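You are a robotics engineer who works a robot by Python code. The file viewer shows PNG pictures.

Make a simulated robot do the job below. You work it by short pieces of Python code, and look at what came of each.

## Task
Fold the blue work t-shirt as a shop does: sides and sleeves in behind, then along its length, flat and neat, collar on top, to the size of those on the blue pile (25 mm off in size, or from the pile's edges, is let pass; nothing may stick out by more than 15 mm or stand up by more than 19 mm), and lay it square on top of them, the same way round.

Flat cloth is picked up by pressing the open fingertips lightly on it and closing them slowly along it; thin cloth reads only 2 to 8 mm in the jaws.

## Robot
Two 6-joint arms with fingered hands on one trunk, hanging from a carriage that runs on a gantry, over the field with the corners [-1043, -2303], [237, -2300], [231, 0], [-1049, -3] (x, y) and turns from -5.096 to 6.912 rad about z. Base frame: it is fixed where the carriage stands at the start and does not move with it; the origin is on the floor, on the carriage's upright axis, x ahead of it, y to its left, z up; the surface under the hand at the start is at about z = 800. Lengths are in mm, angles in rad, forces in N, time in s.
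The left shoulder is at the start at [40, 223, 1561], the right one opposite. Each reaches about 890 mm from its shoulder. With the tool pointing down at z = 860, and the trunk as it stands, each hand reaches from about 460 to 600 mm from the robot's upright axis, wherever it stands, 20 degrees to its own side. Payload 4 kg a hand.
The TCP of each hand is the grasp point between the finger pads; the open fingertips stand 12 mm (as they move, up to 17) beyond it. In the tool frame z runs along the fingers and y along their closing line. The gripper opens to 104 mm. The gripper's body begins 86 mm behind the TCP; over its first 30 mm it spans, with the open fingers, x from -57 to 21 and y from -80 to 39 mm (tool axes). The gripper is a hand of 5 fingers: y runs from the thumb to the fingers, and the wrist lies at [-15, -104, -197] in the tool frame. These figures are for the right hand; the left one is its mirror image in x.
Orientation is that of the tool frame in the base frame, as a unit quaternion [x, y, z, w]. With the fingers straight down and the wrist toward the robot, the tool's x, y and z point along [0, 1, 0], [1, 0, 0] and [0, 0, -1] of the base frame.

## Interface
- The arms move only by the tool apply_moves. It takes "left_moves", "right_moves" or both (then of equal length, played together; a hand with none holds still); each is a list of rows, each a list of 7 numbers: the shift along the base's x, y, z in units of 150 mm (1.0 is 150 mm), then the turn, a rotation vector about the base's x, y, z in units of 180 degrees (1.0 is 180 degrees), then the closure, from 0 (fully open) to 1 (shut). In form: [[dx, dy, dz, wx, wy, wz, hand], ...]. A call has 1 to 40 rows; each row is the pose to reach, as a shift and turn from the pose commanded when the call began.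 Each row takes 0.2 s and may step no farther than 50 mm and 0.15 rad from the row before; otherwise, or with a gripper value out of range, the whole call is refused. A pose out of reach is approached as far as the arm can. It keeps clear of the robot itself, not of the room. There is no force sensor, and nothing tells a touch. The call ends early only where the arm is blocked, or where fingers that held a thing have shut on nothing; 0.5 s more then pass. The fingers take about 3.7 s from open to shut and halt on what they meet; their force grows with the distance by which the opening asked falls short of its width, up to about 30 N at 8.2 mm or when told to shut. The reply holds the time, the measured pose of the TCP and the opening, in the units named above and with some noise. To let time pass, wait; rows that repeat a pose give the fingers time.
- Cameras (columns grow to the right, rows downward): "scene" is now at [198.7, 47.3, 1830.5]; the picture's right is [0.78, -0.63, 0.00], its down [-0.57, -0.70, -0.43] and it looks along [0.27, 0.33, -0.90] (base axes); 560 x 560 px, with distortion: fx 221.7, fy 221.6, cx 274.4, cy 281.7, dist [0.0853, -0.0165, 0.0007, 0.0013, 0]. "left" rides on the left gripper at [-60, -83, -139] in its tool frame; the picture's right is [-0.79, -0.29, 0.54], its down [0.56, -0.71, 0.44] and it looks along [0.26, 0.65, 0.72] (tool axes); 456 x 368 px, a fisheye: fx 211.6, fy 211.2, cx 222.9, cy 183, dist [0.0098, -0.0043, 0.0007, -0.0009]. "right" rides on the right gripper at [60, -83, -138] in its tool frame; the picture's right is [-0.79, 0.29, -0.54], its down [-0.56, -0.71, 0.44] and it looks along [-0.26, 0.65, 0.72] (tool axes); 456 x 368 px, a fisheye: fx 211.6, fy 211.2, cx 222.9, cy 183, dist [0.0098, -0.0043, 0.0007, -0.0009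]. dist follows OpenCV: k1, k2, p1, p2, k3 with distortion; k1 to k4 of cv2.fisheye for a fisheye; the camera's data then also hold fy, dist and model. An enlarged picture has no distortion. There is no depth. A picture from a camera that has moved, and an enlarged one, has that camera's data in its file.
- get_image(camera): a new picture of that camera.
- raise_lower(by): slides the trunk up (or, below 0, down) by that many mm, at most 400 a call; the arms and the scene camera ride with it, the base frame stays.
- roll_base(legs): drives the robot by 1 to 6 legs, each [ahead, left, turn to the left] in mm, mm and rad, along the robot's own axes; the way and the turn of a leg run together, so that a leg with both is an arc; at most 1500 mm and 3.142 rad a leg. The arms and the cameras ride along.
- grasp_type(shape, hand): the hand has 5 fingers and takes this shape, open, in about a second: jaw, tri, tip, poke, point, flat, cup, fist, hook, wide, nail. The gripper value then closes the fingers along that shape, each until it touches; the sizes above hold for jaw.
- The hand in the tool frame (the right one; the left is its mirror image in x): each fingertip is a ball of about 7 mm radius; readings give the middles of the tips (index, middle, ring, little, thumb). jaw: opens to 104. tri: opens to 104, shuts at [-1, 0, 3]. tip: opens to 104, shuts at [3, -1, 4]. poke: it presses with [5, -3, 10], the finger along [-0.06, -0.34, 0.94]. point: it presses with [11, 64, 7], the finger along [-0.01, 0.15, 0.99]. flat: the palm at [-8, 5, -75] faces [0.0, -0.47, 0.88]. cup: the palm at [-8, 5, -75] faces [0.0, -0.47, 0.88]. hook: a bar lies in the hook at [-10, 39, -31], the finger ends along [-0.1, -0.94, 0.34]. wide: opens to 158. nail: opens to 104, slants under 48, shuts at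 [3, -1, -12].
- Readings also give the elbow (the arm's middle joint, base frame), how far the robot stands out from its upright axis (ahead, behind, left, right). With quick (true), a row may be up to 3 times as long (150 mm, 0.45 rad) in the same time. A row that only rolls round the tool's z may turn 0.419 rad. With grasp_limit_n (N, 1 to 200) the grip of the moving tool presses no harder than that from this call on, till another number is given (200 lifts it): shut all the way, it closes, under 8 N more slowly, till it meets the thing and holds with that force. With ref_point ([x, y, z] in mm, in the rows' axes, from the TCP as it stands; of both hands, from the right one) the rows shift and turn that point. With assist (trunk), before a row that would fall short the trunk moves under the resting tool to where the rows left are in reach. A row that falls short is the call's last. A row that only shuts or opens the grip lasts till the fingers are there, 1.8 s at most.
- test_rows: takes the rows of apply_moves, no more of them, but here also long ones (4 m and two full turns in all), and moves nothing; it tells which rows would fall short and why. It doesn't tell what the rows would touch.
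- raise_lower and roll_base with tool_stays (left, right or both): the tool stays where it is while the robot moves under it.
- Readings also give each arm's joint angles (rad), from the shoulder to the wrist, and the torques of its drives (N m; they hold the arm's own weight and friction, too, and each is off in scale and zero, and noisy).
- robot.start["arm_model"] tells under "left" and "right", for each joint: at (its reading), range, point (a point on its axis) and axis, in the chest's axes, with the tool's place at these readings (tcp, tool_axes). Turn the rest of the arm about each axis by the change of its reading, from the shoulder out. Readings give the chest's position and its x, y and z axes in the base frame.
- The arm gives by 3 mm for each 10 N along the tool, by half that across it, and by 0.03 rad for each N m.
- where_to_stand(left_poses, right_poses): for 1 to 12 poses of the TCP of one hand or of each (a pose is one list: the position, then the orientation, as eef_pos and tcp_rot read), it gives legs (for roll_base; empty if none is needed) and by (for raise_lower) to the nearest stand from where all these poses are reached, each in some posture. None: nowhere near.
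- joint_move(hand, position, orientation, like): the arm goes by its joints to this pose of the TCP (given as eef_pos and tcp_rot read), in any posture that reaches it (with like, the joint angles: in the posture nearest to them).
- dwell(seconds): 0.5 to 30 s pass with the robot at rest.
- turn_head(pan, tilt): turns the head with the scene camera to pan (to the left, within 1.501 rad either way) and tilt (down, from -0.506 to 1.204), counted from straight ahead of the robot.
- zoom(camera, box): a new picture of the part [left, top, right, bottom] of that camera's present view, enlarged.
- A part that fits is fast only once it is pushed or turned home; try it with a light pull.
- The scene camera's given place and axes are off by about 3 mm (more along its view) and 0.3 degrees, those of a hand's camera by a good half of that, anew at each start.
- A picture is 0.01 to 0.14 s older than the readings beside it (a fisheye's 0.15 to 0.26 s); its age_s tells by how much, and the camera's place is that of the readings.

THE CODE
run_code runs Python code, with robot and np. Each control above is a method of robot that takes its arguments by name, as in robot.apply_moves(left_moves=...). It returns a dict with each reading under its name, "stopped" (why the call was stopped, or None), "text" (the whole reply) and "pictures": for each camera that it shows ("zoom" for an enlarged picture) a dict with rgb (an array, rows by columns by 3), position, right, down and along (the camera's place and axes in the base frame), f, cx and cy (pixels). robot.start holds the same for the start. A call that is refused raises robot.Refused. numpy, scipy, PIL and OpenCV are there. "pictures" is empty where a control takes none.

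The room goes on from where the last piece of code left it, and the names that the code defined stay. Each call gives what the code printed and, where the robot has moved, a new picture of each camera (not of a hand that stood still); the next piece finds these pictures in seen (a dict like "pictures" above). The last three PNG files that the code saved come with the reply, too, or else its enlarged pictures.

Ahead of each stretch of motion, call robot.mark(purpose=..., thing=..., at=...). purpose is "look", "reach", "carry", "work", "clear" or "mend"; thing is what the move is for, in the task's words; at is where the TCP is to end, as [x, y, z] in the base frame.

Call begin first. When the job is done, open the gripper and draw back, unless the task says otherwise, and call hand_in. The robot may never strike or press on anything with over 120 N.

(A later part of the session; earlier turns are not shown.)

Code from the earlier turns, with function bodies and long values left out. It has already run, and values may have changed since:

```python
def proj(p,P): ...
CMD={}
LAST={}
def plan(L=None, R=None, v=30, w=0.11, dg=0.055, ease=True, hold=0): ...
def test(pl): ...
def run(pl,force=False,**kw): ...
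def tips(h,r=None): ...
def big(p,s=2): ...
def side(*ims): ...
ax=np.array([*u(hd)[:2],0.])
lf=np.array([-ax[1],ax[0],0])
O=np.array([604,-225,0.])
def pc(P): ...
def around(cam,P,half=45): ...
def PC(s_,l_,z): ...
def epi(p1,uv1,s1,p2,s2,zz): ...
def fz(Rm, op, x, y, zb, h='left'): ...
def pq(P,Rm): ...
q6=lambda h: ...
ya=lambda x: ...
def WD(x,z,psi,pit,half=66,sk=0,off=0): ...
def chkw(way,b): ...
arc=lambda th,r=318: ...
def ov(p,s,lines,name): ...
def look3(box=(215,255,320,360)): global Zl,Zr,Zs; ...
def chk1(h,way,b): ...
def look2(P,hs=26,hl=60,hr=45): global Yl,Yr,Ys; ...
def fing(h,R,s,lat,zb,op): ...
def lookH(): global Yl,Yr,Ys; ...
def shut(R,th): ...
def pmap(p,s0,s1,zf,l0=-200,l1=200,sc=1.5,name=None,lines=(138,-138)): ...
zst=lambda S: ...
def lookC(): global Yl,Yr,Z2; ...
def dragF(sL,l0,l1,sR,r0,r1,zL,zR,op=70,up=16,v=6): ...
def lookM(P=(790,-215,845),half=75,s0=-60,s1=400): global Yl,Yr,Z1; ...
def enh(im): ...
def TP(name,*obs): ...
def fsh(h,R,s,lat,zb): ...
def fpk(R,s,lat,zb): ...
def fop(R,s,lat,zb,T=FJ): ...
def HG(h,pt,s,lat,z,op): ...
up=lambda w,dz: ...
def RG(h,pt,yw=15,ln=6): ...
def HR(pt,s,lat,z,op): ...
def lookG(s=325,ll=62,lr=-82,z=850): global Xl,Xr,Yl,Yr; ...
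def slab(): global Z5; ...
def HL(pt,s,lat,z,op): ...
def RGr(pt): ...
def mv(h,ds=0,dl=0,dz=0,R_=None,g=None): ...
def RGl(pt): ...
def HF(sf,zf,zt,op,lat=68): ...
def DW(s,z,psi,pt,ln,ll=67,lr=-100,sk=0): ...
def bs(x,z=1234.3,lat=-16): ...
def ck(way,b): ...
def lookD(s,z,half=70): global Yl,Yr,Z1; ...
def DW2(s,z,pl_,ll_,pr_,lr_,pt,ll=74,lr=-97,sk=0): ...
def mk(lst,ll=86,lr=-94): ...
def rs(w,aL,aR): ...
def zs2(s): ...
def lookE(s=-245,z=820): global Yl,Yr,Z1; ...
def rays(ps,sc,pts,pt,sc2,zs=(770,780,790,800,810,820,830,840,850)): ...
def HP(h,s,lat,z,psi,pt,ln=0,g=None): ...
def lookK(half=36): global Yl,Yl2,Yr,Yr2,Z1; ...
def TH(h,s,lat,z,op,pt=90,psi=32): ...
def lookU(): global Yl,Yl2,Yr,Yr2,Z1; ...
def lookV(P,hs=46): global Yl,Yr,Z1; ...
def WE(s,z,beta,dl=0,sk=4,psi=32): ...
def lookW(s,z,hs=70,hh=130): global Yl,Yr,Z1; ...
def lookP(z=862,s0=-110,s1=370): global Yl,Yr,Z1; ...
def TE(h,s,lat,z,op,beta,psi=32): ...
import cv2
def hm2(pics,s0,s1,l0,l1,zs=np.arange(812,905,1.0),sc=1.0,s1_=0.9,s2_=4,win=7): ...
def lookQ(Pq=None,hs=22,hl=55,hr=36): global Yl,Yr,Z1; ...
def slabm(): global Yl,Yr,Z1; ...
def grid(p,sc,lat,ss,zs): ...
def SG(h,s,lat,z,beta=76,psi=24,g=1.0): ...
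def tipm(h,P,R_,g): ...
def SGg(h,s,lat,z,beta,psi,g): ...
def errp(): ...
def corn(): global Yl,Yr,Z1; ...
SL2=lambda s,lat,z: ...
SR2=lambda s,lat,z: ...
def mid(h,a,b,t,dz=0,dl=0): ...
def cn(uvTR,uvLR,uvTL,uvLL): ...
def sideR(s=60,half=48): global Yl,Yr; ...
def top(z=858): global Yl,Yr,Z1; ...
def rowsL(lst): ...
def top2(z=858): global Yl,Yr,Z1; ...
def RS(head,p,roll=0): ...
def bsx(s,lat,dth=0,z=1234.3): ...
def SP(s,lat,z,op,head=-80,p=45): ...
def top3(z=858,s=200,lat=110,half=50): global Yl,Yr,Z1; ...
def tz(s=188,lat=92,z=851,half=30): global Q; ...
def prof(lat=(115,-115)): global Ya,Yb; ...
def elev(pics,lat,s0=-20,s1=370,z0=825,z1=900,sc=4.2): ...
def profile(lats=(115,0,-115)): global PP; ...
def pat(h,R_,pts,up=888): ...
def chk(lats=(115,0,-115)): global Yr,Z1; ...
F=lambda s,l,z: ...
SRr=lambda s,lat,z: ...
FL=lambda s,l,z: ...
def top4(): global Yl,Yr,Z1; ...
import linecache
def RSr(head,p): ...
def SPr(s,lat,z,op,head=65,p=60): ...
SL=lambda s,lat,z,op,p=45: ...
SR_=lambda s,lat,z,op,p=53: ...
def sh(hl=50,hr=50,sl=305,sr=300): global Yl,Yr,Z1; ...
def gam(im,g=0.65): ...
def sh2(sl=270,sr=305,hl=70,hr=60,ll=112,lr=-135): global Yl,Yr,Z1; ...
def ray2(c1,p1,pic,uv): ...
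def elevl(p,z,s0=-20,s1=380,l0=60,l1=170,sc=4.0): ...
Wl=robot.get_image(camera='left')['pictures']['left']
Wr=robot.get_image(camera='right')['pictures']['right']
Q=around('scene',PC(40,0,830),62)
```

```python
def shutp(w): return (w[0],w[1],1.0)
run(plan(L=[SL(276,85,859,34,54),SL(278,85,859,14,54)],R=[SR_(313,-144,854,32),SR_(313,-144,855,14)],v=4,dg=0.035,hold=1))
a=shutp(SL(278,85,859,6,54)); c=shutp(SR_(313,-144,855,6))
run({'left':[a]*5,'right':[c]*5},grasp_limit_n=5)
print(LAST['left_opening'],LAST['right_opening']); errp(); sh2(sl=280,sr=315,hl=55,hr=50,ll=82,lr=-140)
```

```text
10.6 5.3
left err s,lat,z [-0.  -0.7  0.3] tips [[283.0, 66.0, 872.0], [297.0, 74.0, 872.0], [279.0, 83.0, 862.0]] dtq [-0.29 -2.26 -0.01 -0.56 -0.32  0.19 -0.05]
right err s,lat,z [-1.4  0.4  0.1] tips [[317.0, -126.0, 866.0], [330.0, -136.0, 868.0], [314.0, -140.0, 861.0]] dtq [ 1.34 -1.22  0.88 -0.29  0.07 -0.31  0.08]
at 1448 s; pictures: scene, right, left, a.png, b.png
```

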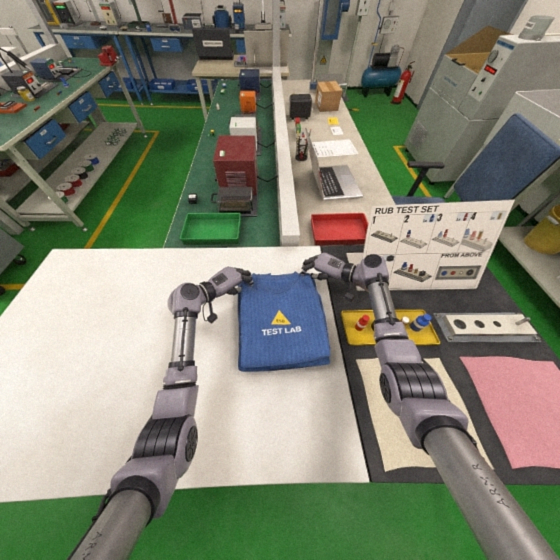

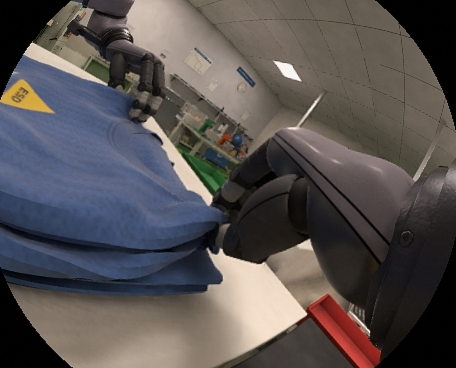

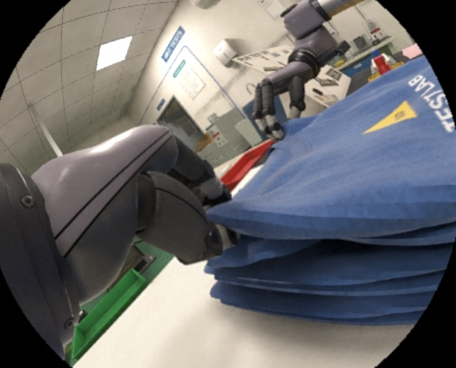

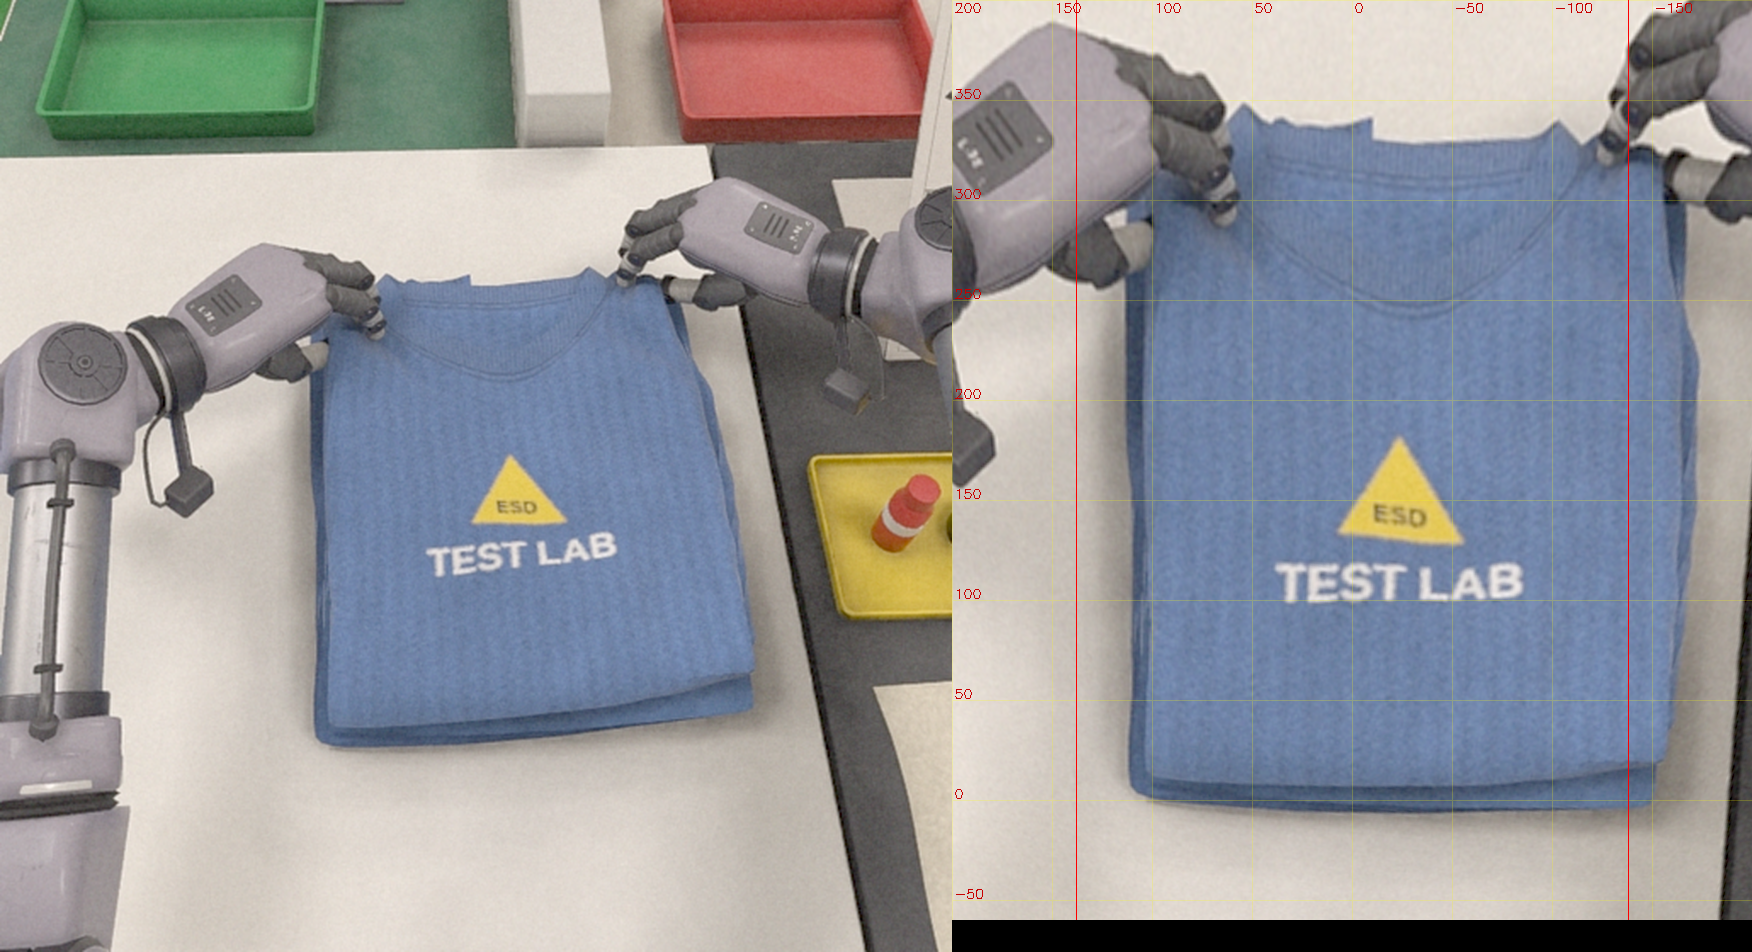

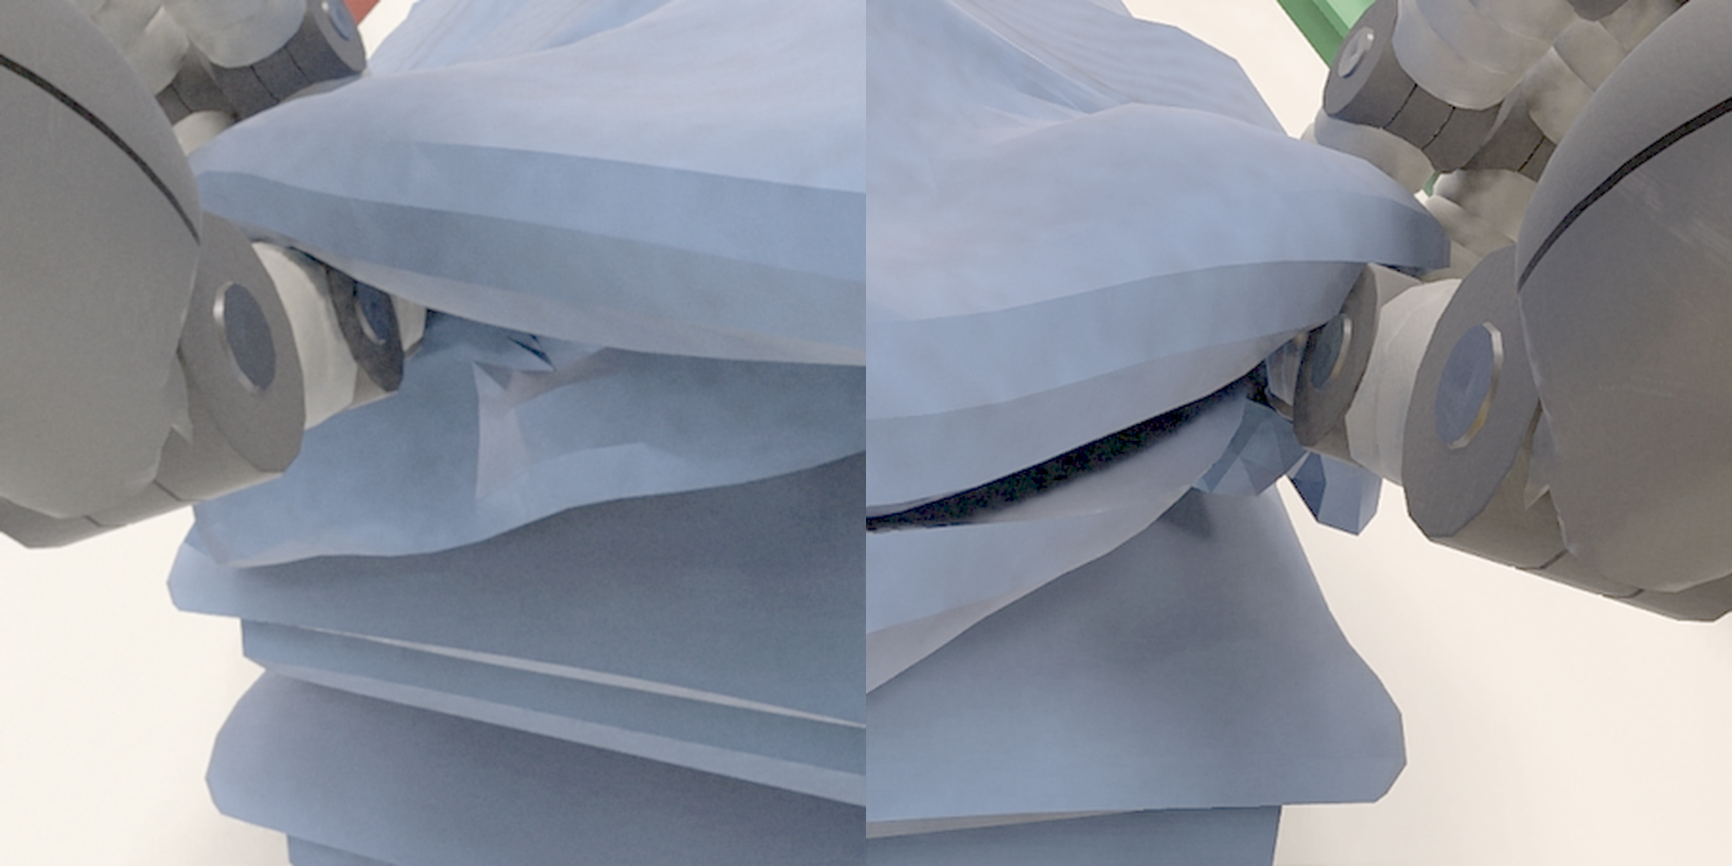

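```python
def shift(h,ds,dl=0,dz=0): 
    c=CMD[h]; return (c['P']+ds*ax+dl*lf+np.array([0,0,dz]),None,None)
robot.mark(purpose='work',thing='blue work t-shirt: draw upper half out to the pile length',at=[float(x) for x in shift('left',16)[0]])
pl=plan(L=[shift('left',14,0,-1)],R=[shift('right',14,0,-1)],v=3,hold=1); print(test(pl)); run(pl)
print(LAST['left_opening'],LAST['right_opening']); errp(); sh2(sl=290,sr=325,hl=60,hr=55,ll=82,lr=-140)
```

```text
['every row is in reach']
10.6 5.3
left err s,lat,z [-0.1 -0.7 -0.2] tips [[297.0, 66.0, 870.0], [311.0, 74.0, 871.0], [293.0, 83.0, 861.0]] dtq [ 0.96 -2.32 -0.06  0.13 -0.48  0.3  -0.07]
right err s,lat,z [-1.8 -0.1 -0.5] tips [[330.0, -126.0, 864.0], [342.0, -137.0, 865.0], [328.0, -140.0, 859.0]] dtq [ 2.21 -1.26  0.91  0.44 -0.08 -0.44  0.05]
at 1450 s; pictures: scene, right, left, a.png, b.png
```

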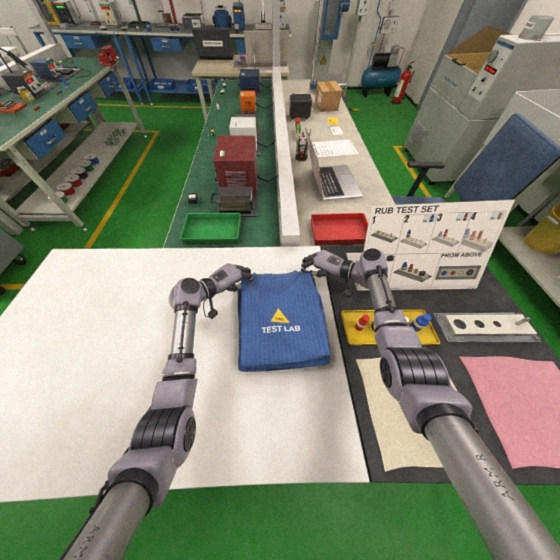

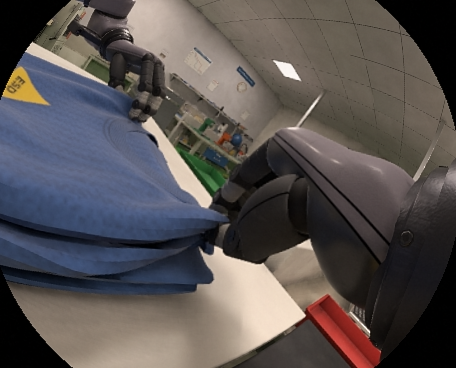

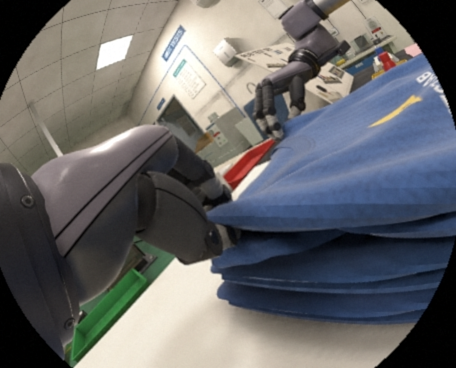

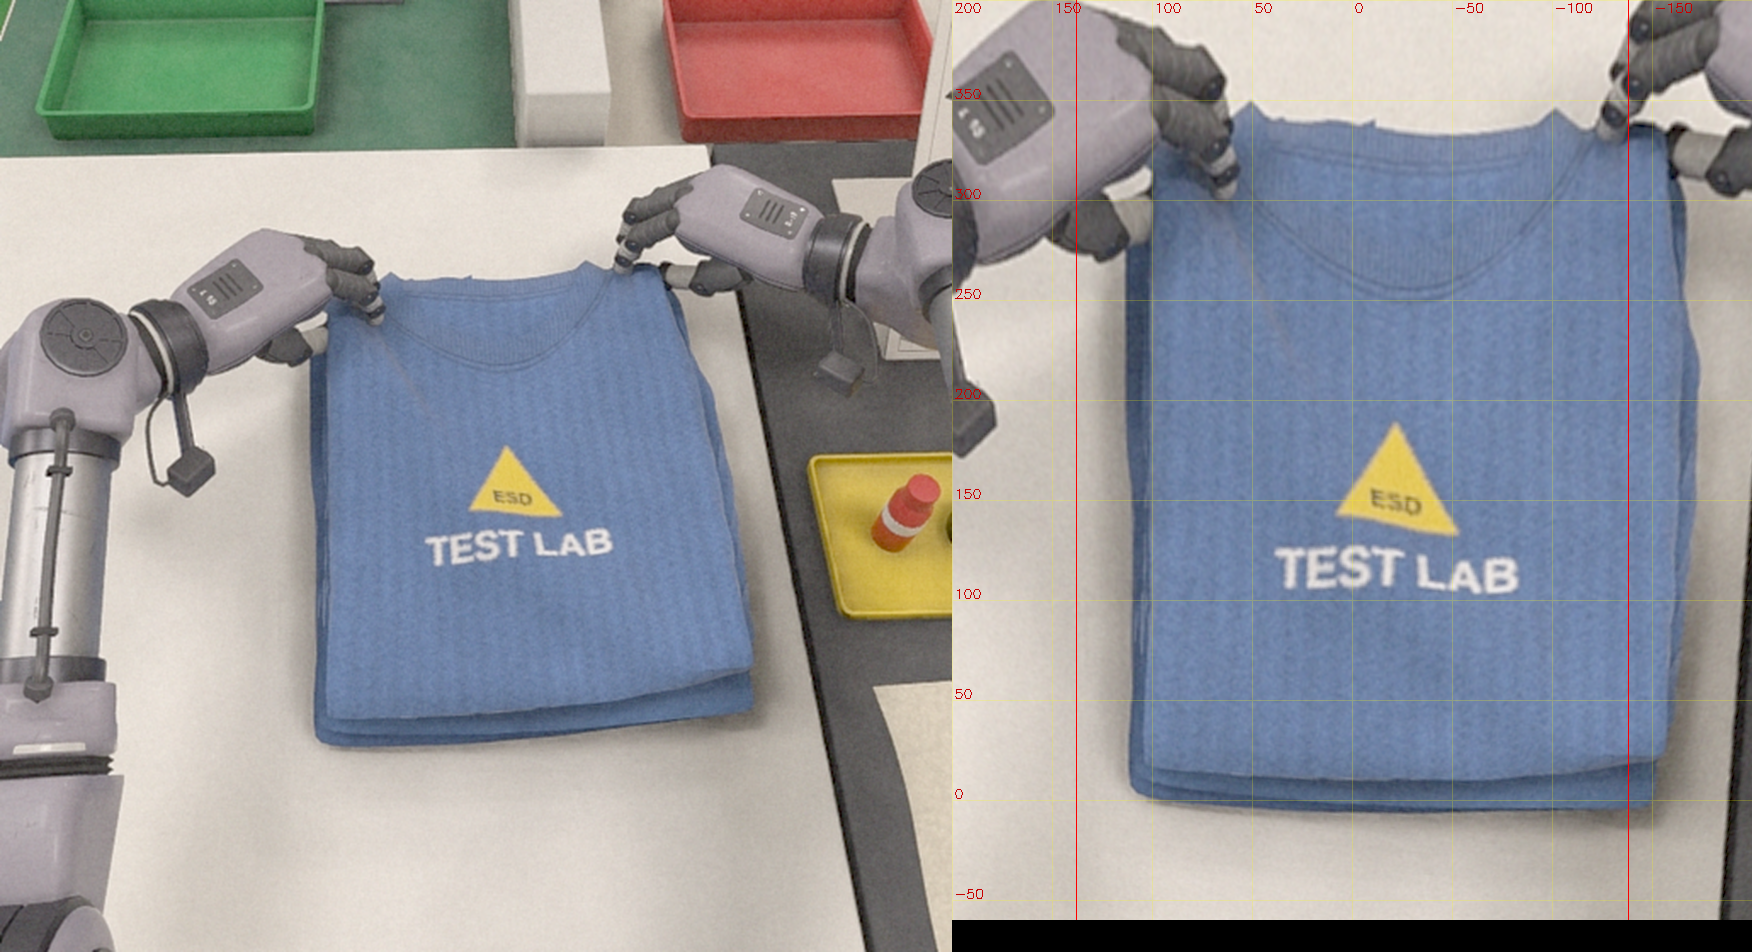

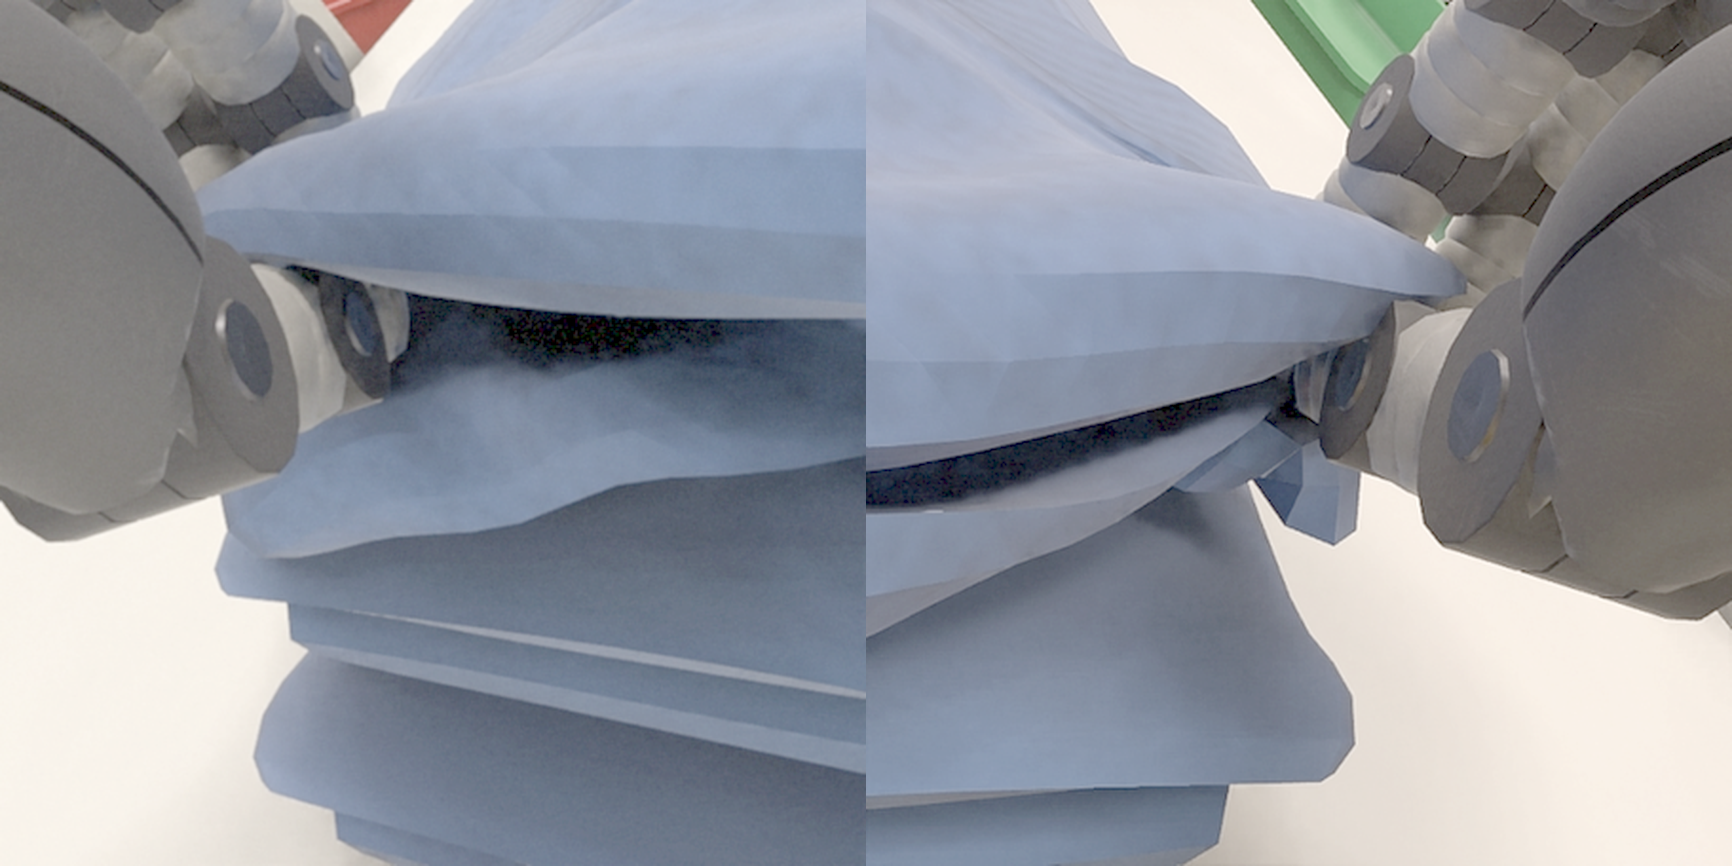

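```python
Qa=around('scene',PC(320,30,855),34); Qb=around('right',PC(330,40,855),32)
side(big(Qa,1.6),gam(big(Qb,1.95),0.8)).save('/tmp/a.png')
print(np.round([pc(t) for t in tips('left')]))
```

```text
[[297.  66. 870.]
 [311.  74. 871.]
 [323.  88. 870.]
 [333. 104. 882.]
 [293.  83. 861.]]
at 1450 s; pictures: a.png
```

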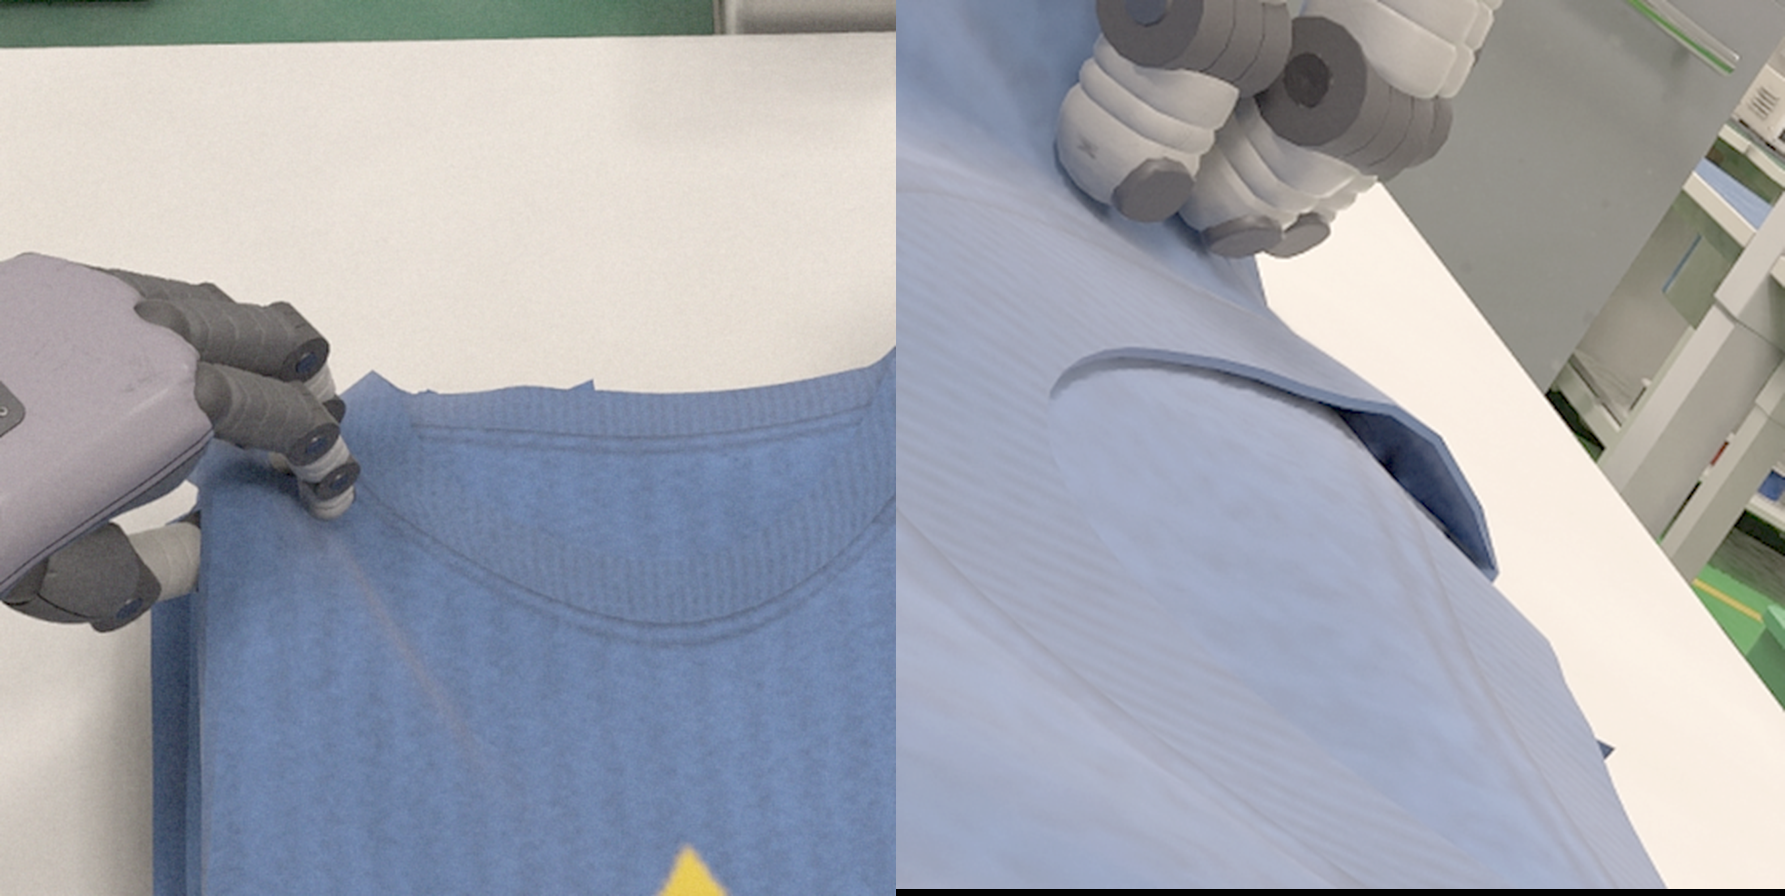

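```python
TP('L tip a',(Qa,(372,371),1.6),(Qb,(1495-896,572),1.95))
TP('L tip b',(Qa,(372,371),1.6),(Qb,(1440-896,437),1.95))
TP('hem corner',(Qa,(594,381),1.6),(Qb,(1613-896,748),1.95))
Qc=around('scene',PC(330,-90,858),34); Qd=around('left',PC(335,-95,858),30)
side(big(Qc,1.6),gam(big(Qd,1.95),0.8)).save('/tmp/a.png')
```

```text
L tip a base [ 954.6 -147.6  848.5] pile [355.4  50.9 848.5] e 4.5
L tip b base [ 940.8 -148.5  862.1] pile [341.6  51.  862.1] e 15.7
hem corner base [ 945.6 -211.6  853.7] pile [341.6 -12.3 853.7] e 4.2
at 1450 s; pictures: a.png
```

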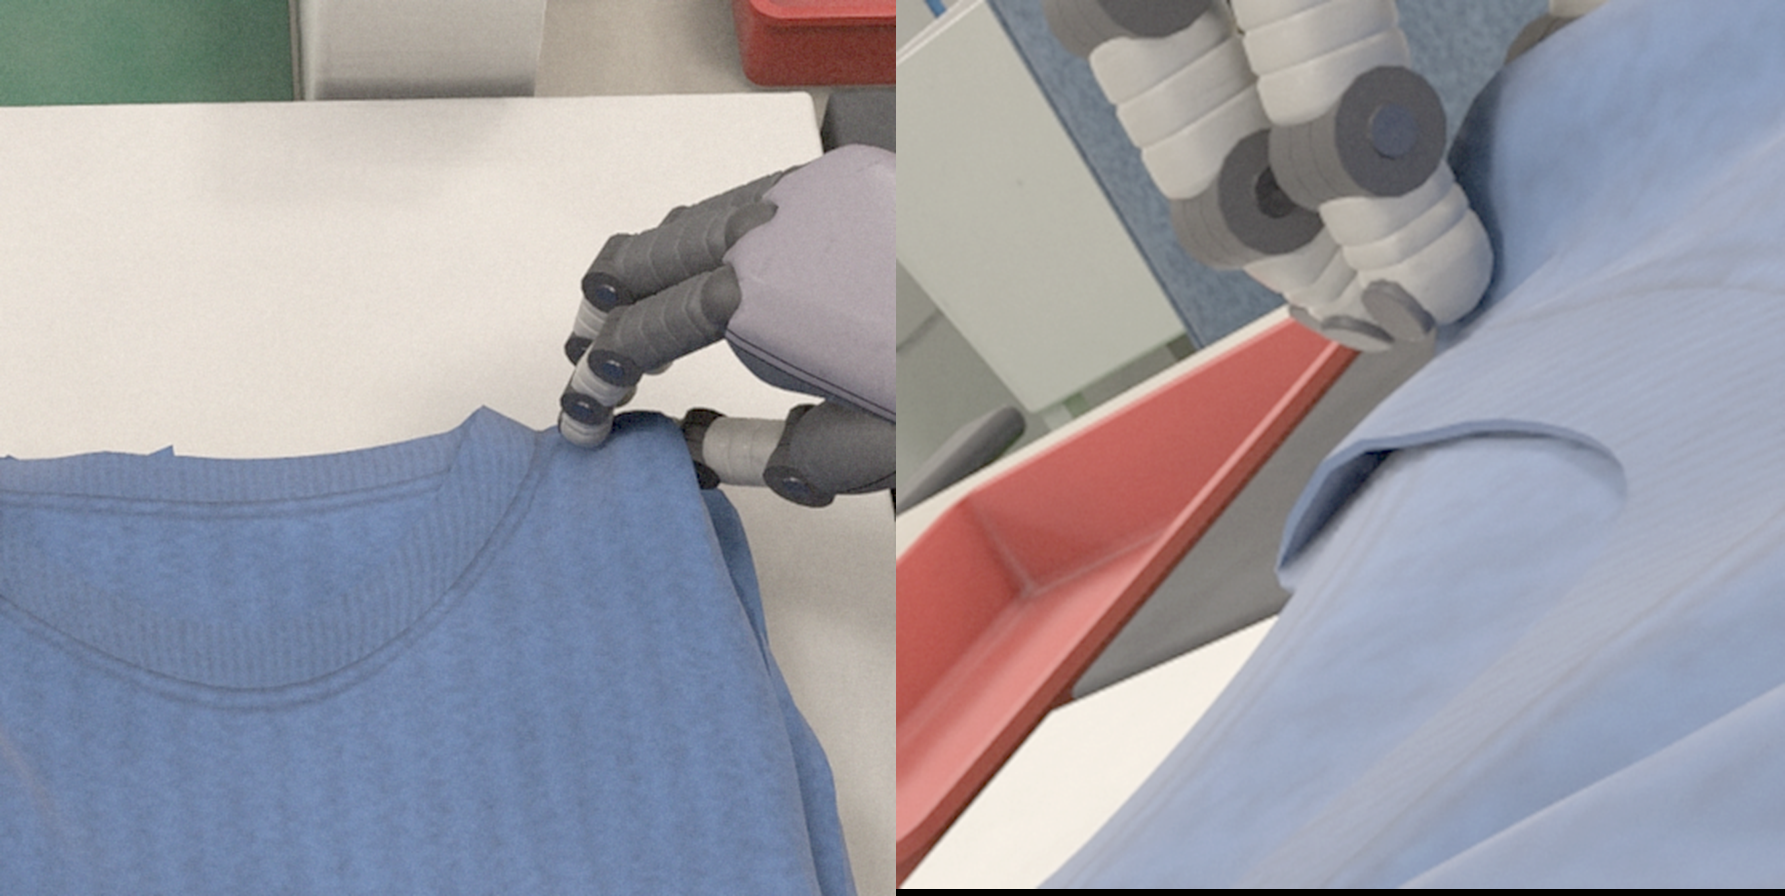

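```python
TP('R tip',(Qc,(484,405),1.6),(Qd,(1279-896,575),1.95))
pl=plan(L=[shift('left',8,0,0)],R=[shift('right',10,0,0)],v=3,hold=1); print(test(pl)); run(pl)
print(LAST['left_opening'],LAST['right_opening']); errp(); sh2(sl=290,sr=325,hl=60,hr=55,ll=82,lr=-140)
```

```text
R tip base [ 964.5 -302.6  847.3] pile [ 353.7 -104.4  847.3] e 1.3
['every row is in reach']
10.6 5.3
left err s,lat,z [ 0.8 -0.1 -0.3] tips [[306.0, 67.0, 870.0], [320.0, 75.0, 871.0], [302.0, 83.0, 861.0]] dtq [ 1.88 -1.59  0.19 -0.16 -0.37  0.29 -0.06]
right err s,lat,z [-3.   0.3  0.4] tips [[339.0, -126.0, 865.0], [350.0, -136.0, 866.0], [337.0, -140.0, 860.0]] dtq [ 3.31 -1.63  1.06 -0.37  0.25 -0.55  0.07]
at 1452 s; pictures: scene, right, left, a.png, b.png
```

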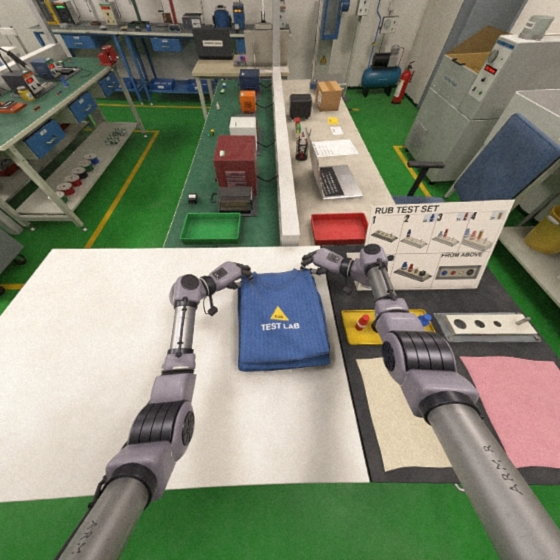

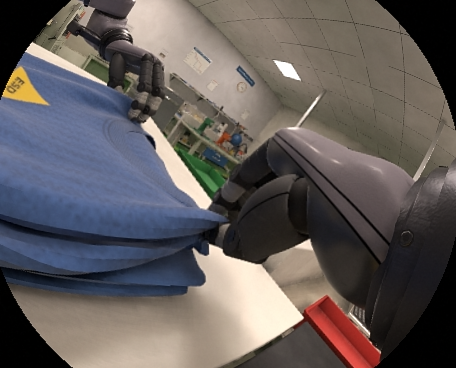

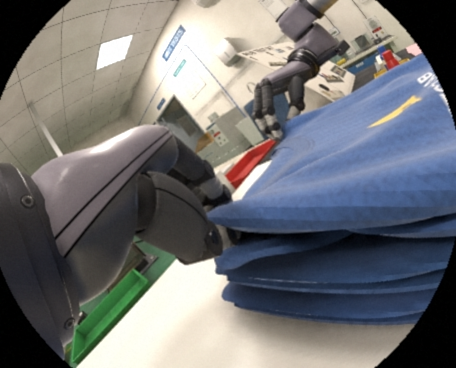

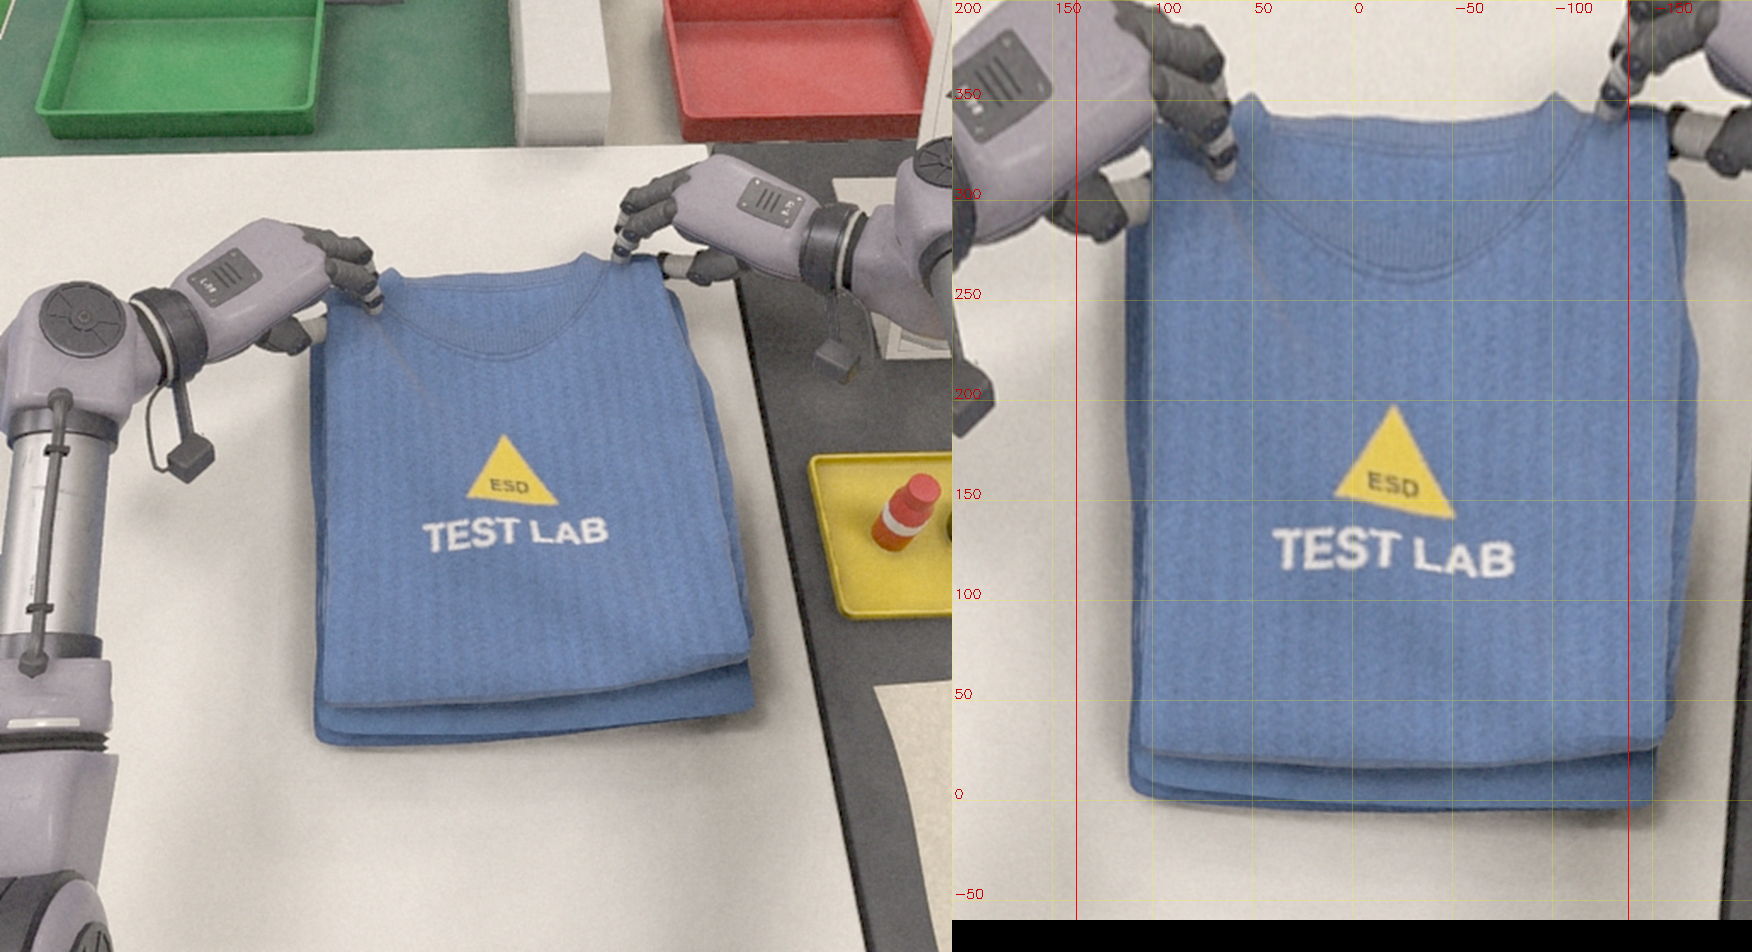

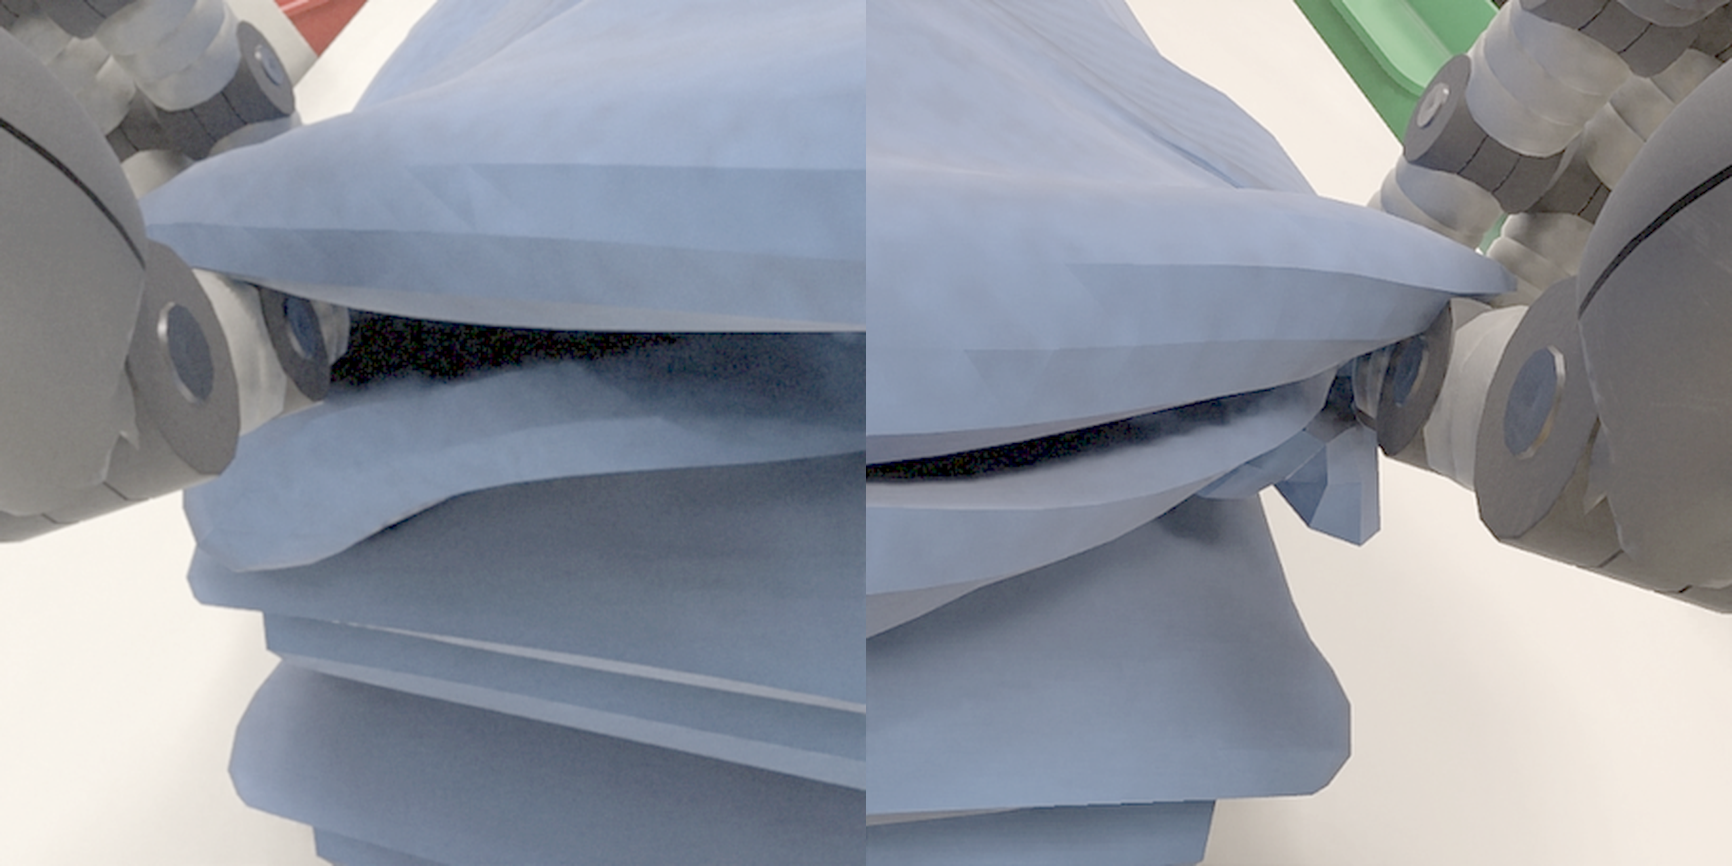

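```python
robot.mark(purpose='clear',thing='blue work t-shirt',at=[float(x) for x in SL(280,150,868,50,50)[0]])
wl=[SL(300,85,857,16,54),SL(300,86,856,34,54),SL(298,104,855,44,54),SL(294,126,857,48,54),SL(270,158,868,50,48)]
wr=[SR_(337,-144,853,14),SR_(336,-145,851,32),SR_(335,-158,850,42),SR_(330,-174,853,46),SR_(300,-184,874,50)]
pl=plan(L=wl,R=wr,v=6,w=0.05,dg=0.045); print(test(pl)); run(pl,grasp_limit_n=200); errp(); sh2(sl=290,sr=310,hl=75,hr=70,ll=100,lr=-150)
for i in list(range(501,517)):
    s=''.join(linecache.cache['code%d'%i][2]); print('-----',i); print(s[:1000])
```

```text
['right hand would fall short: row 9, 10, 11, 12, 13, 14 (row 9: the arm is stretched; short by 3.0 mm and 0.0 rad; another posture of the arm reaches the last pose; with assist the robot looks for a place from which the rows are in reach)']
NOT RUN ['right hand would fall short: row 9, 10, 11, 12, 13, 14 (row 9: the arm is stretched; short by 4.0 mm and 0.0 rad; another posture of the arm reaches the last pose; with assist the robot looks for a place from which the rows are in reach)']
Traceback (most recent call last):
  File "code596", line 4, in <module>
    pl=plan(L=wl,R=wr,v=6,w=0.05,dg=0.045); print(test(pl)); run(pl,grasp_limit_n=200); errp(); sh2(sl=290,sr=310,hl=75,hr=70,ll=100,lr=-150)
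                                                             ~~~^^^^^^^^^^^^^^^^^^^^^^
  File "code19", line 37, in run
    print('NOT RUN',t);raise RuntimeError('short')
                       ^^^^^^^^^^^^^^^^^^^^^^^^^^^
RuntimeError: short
at 1452 s; pictures: scene
```

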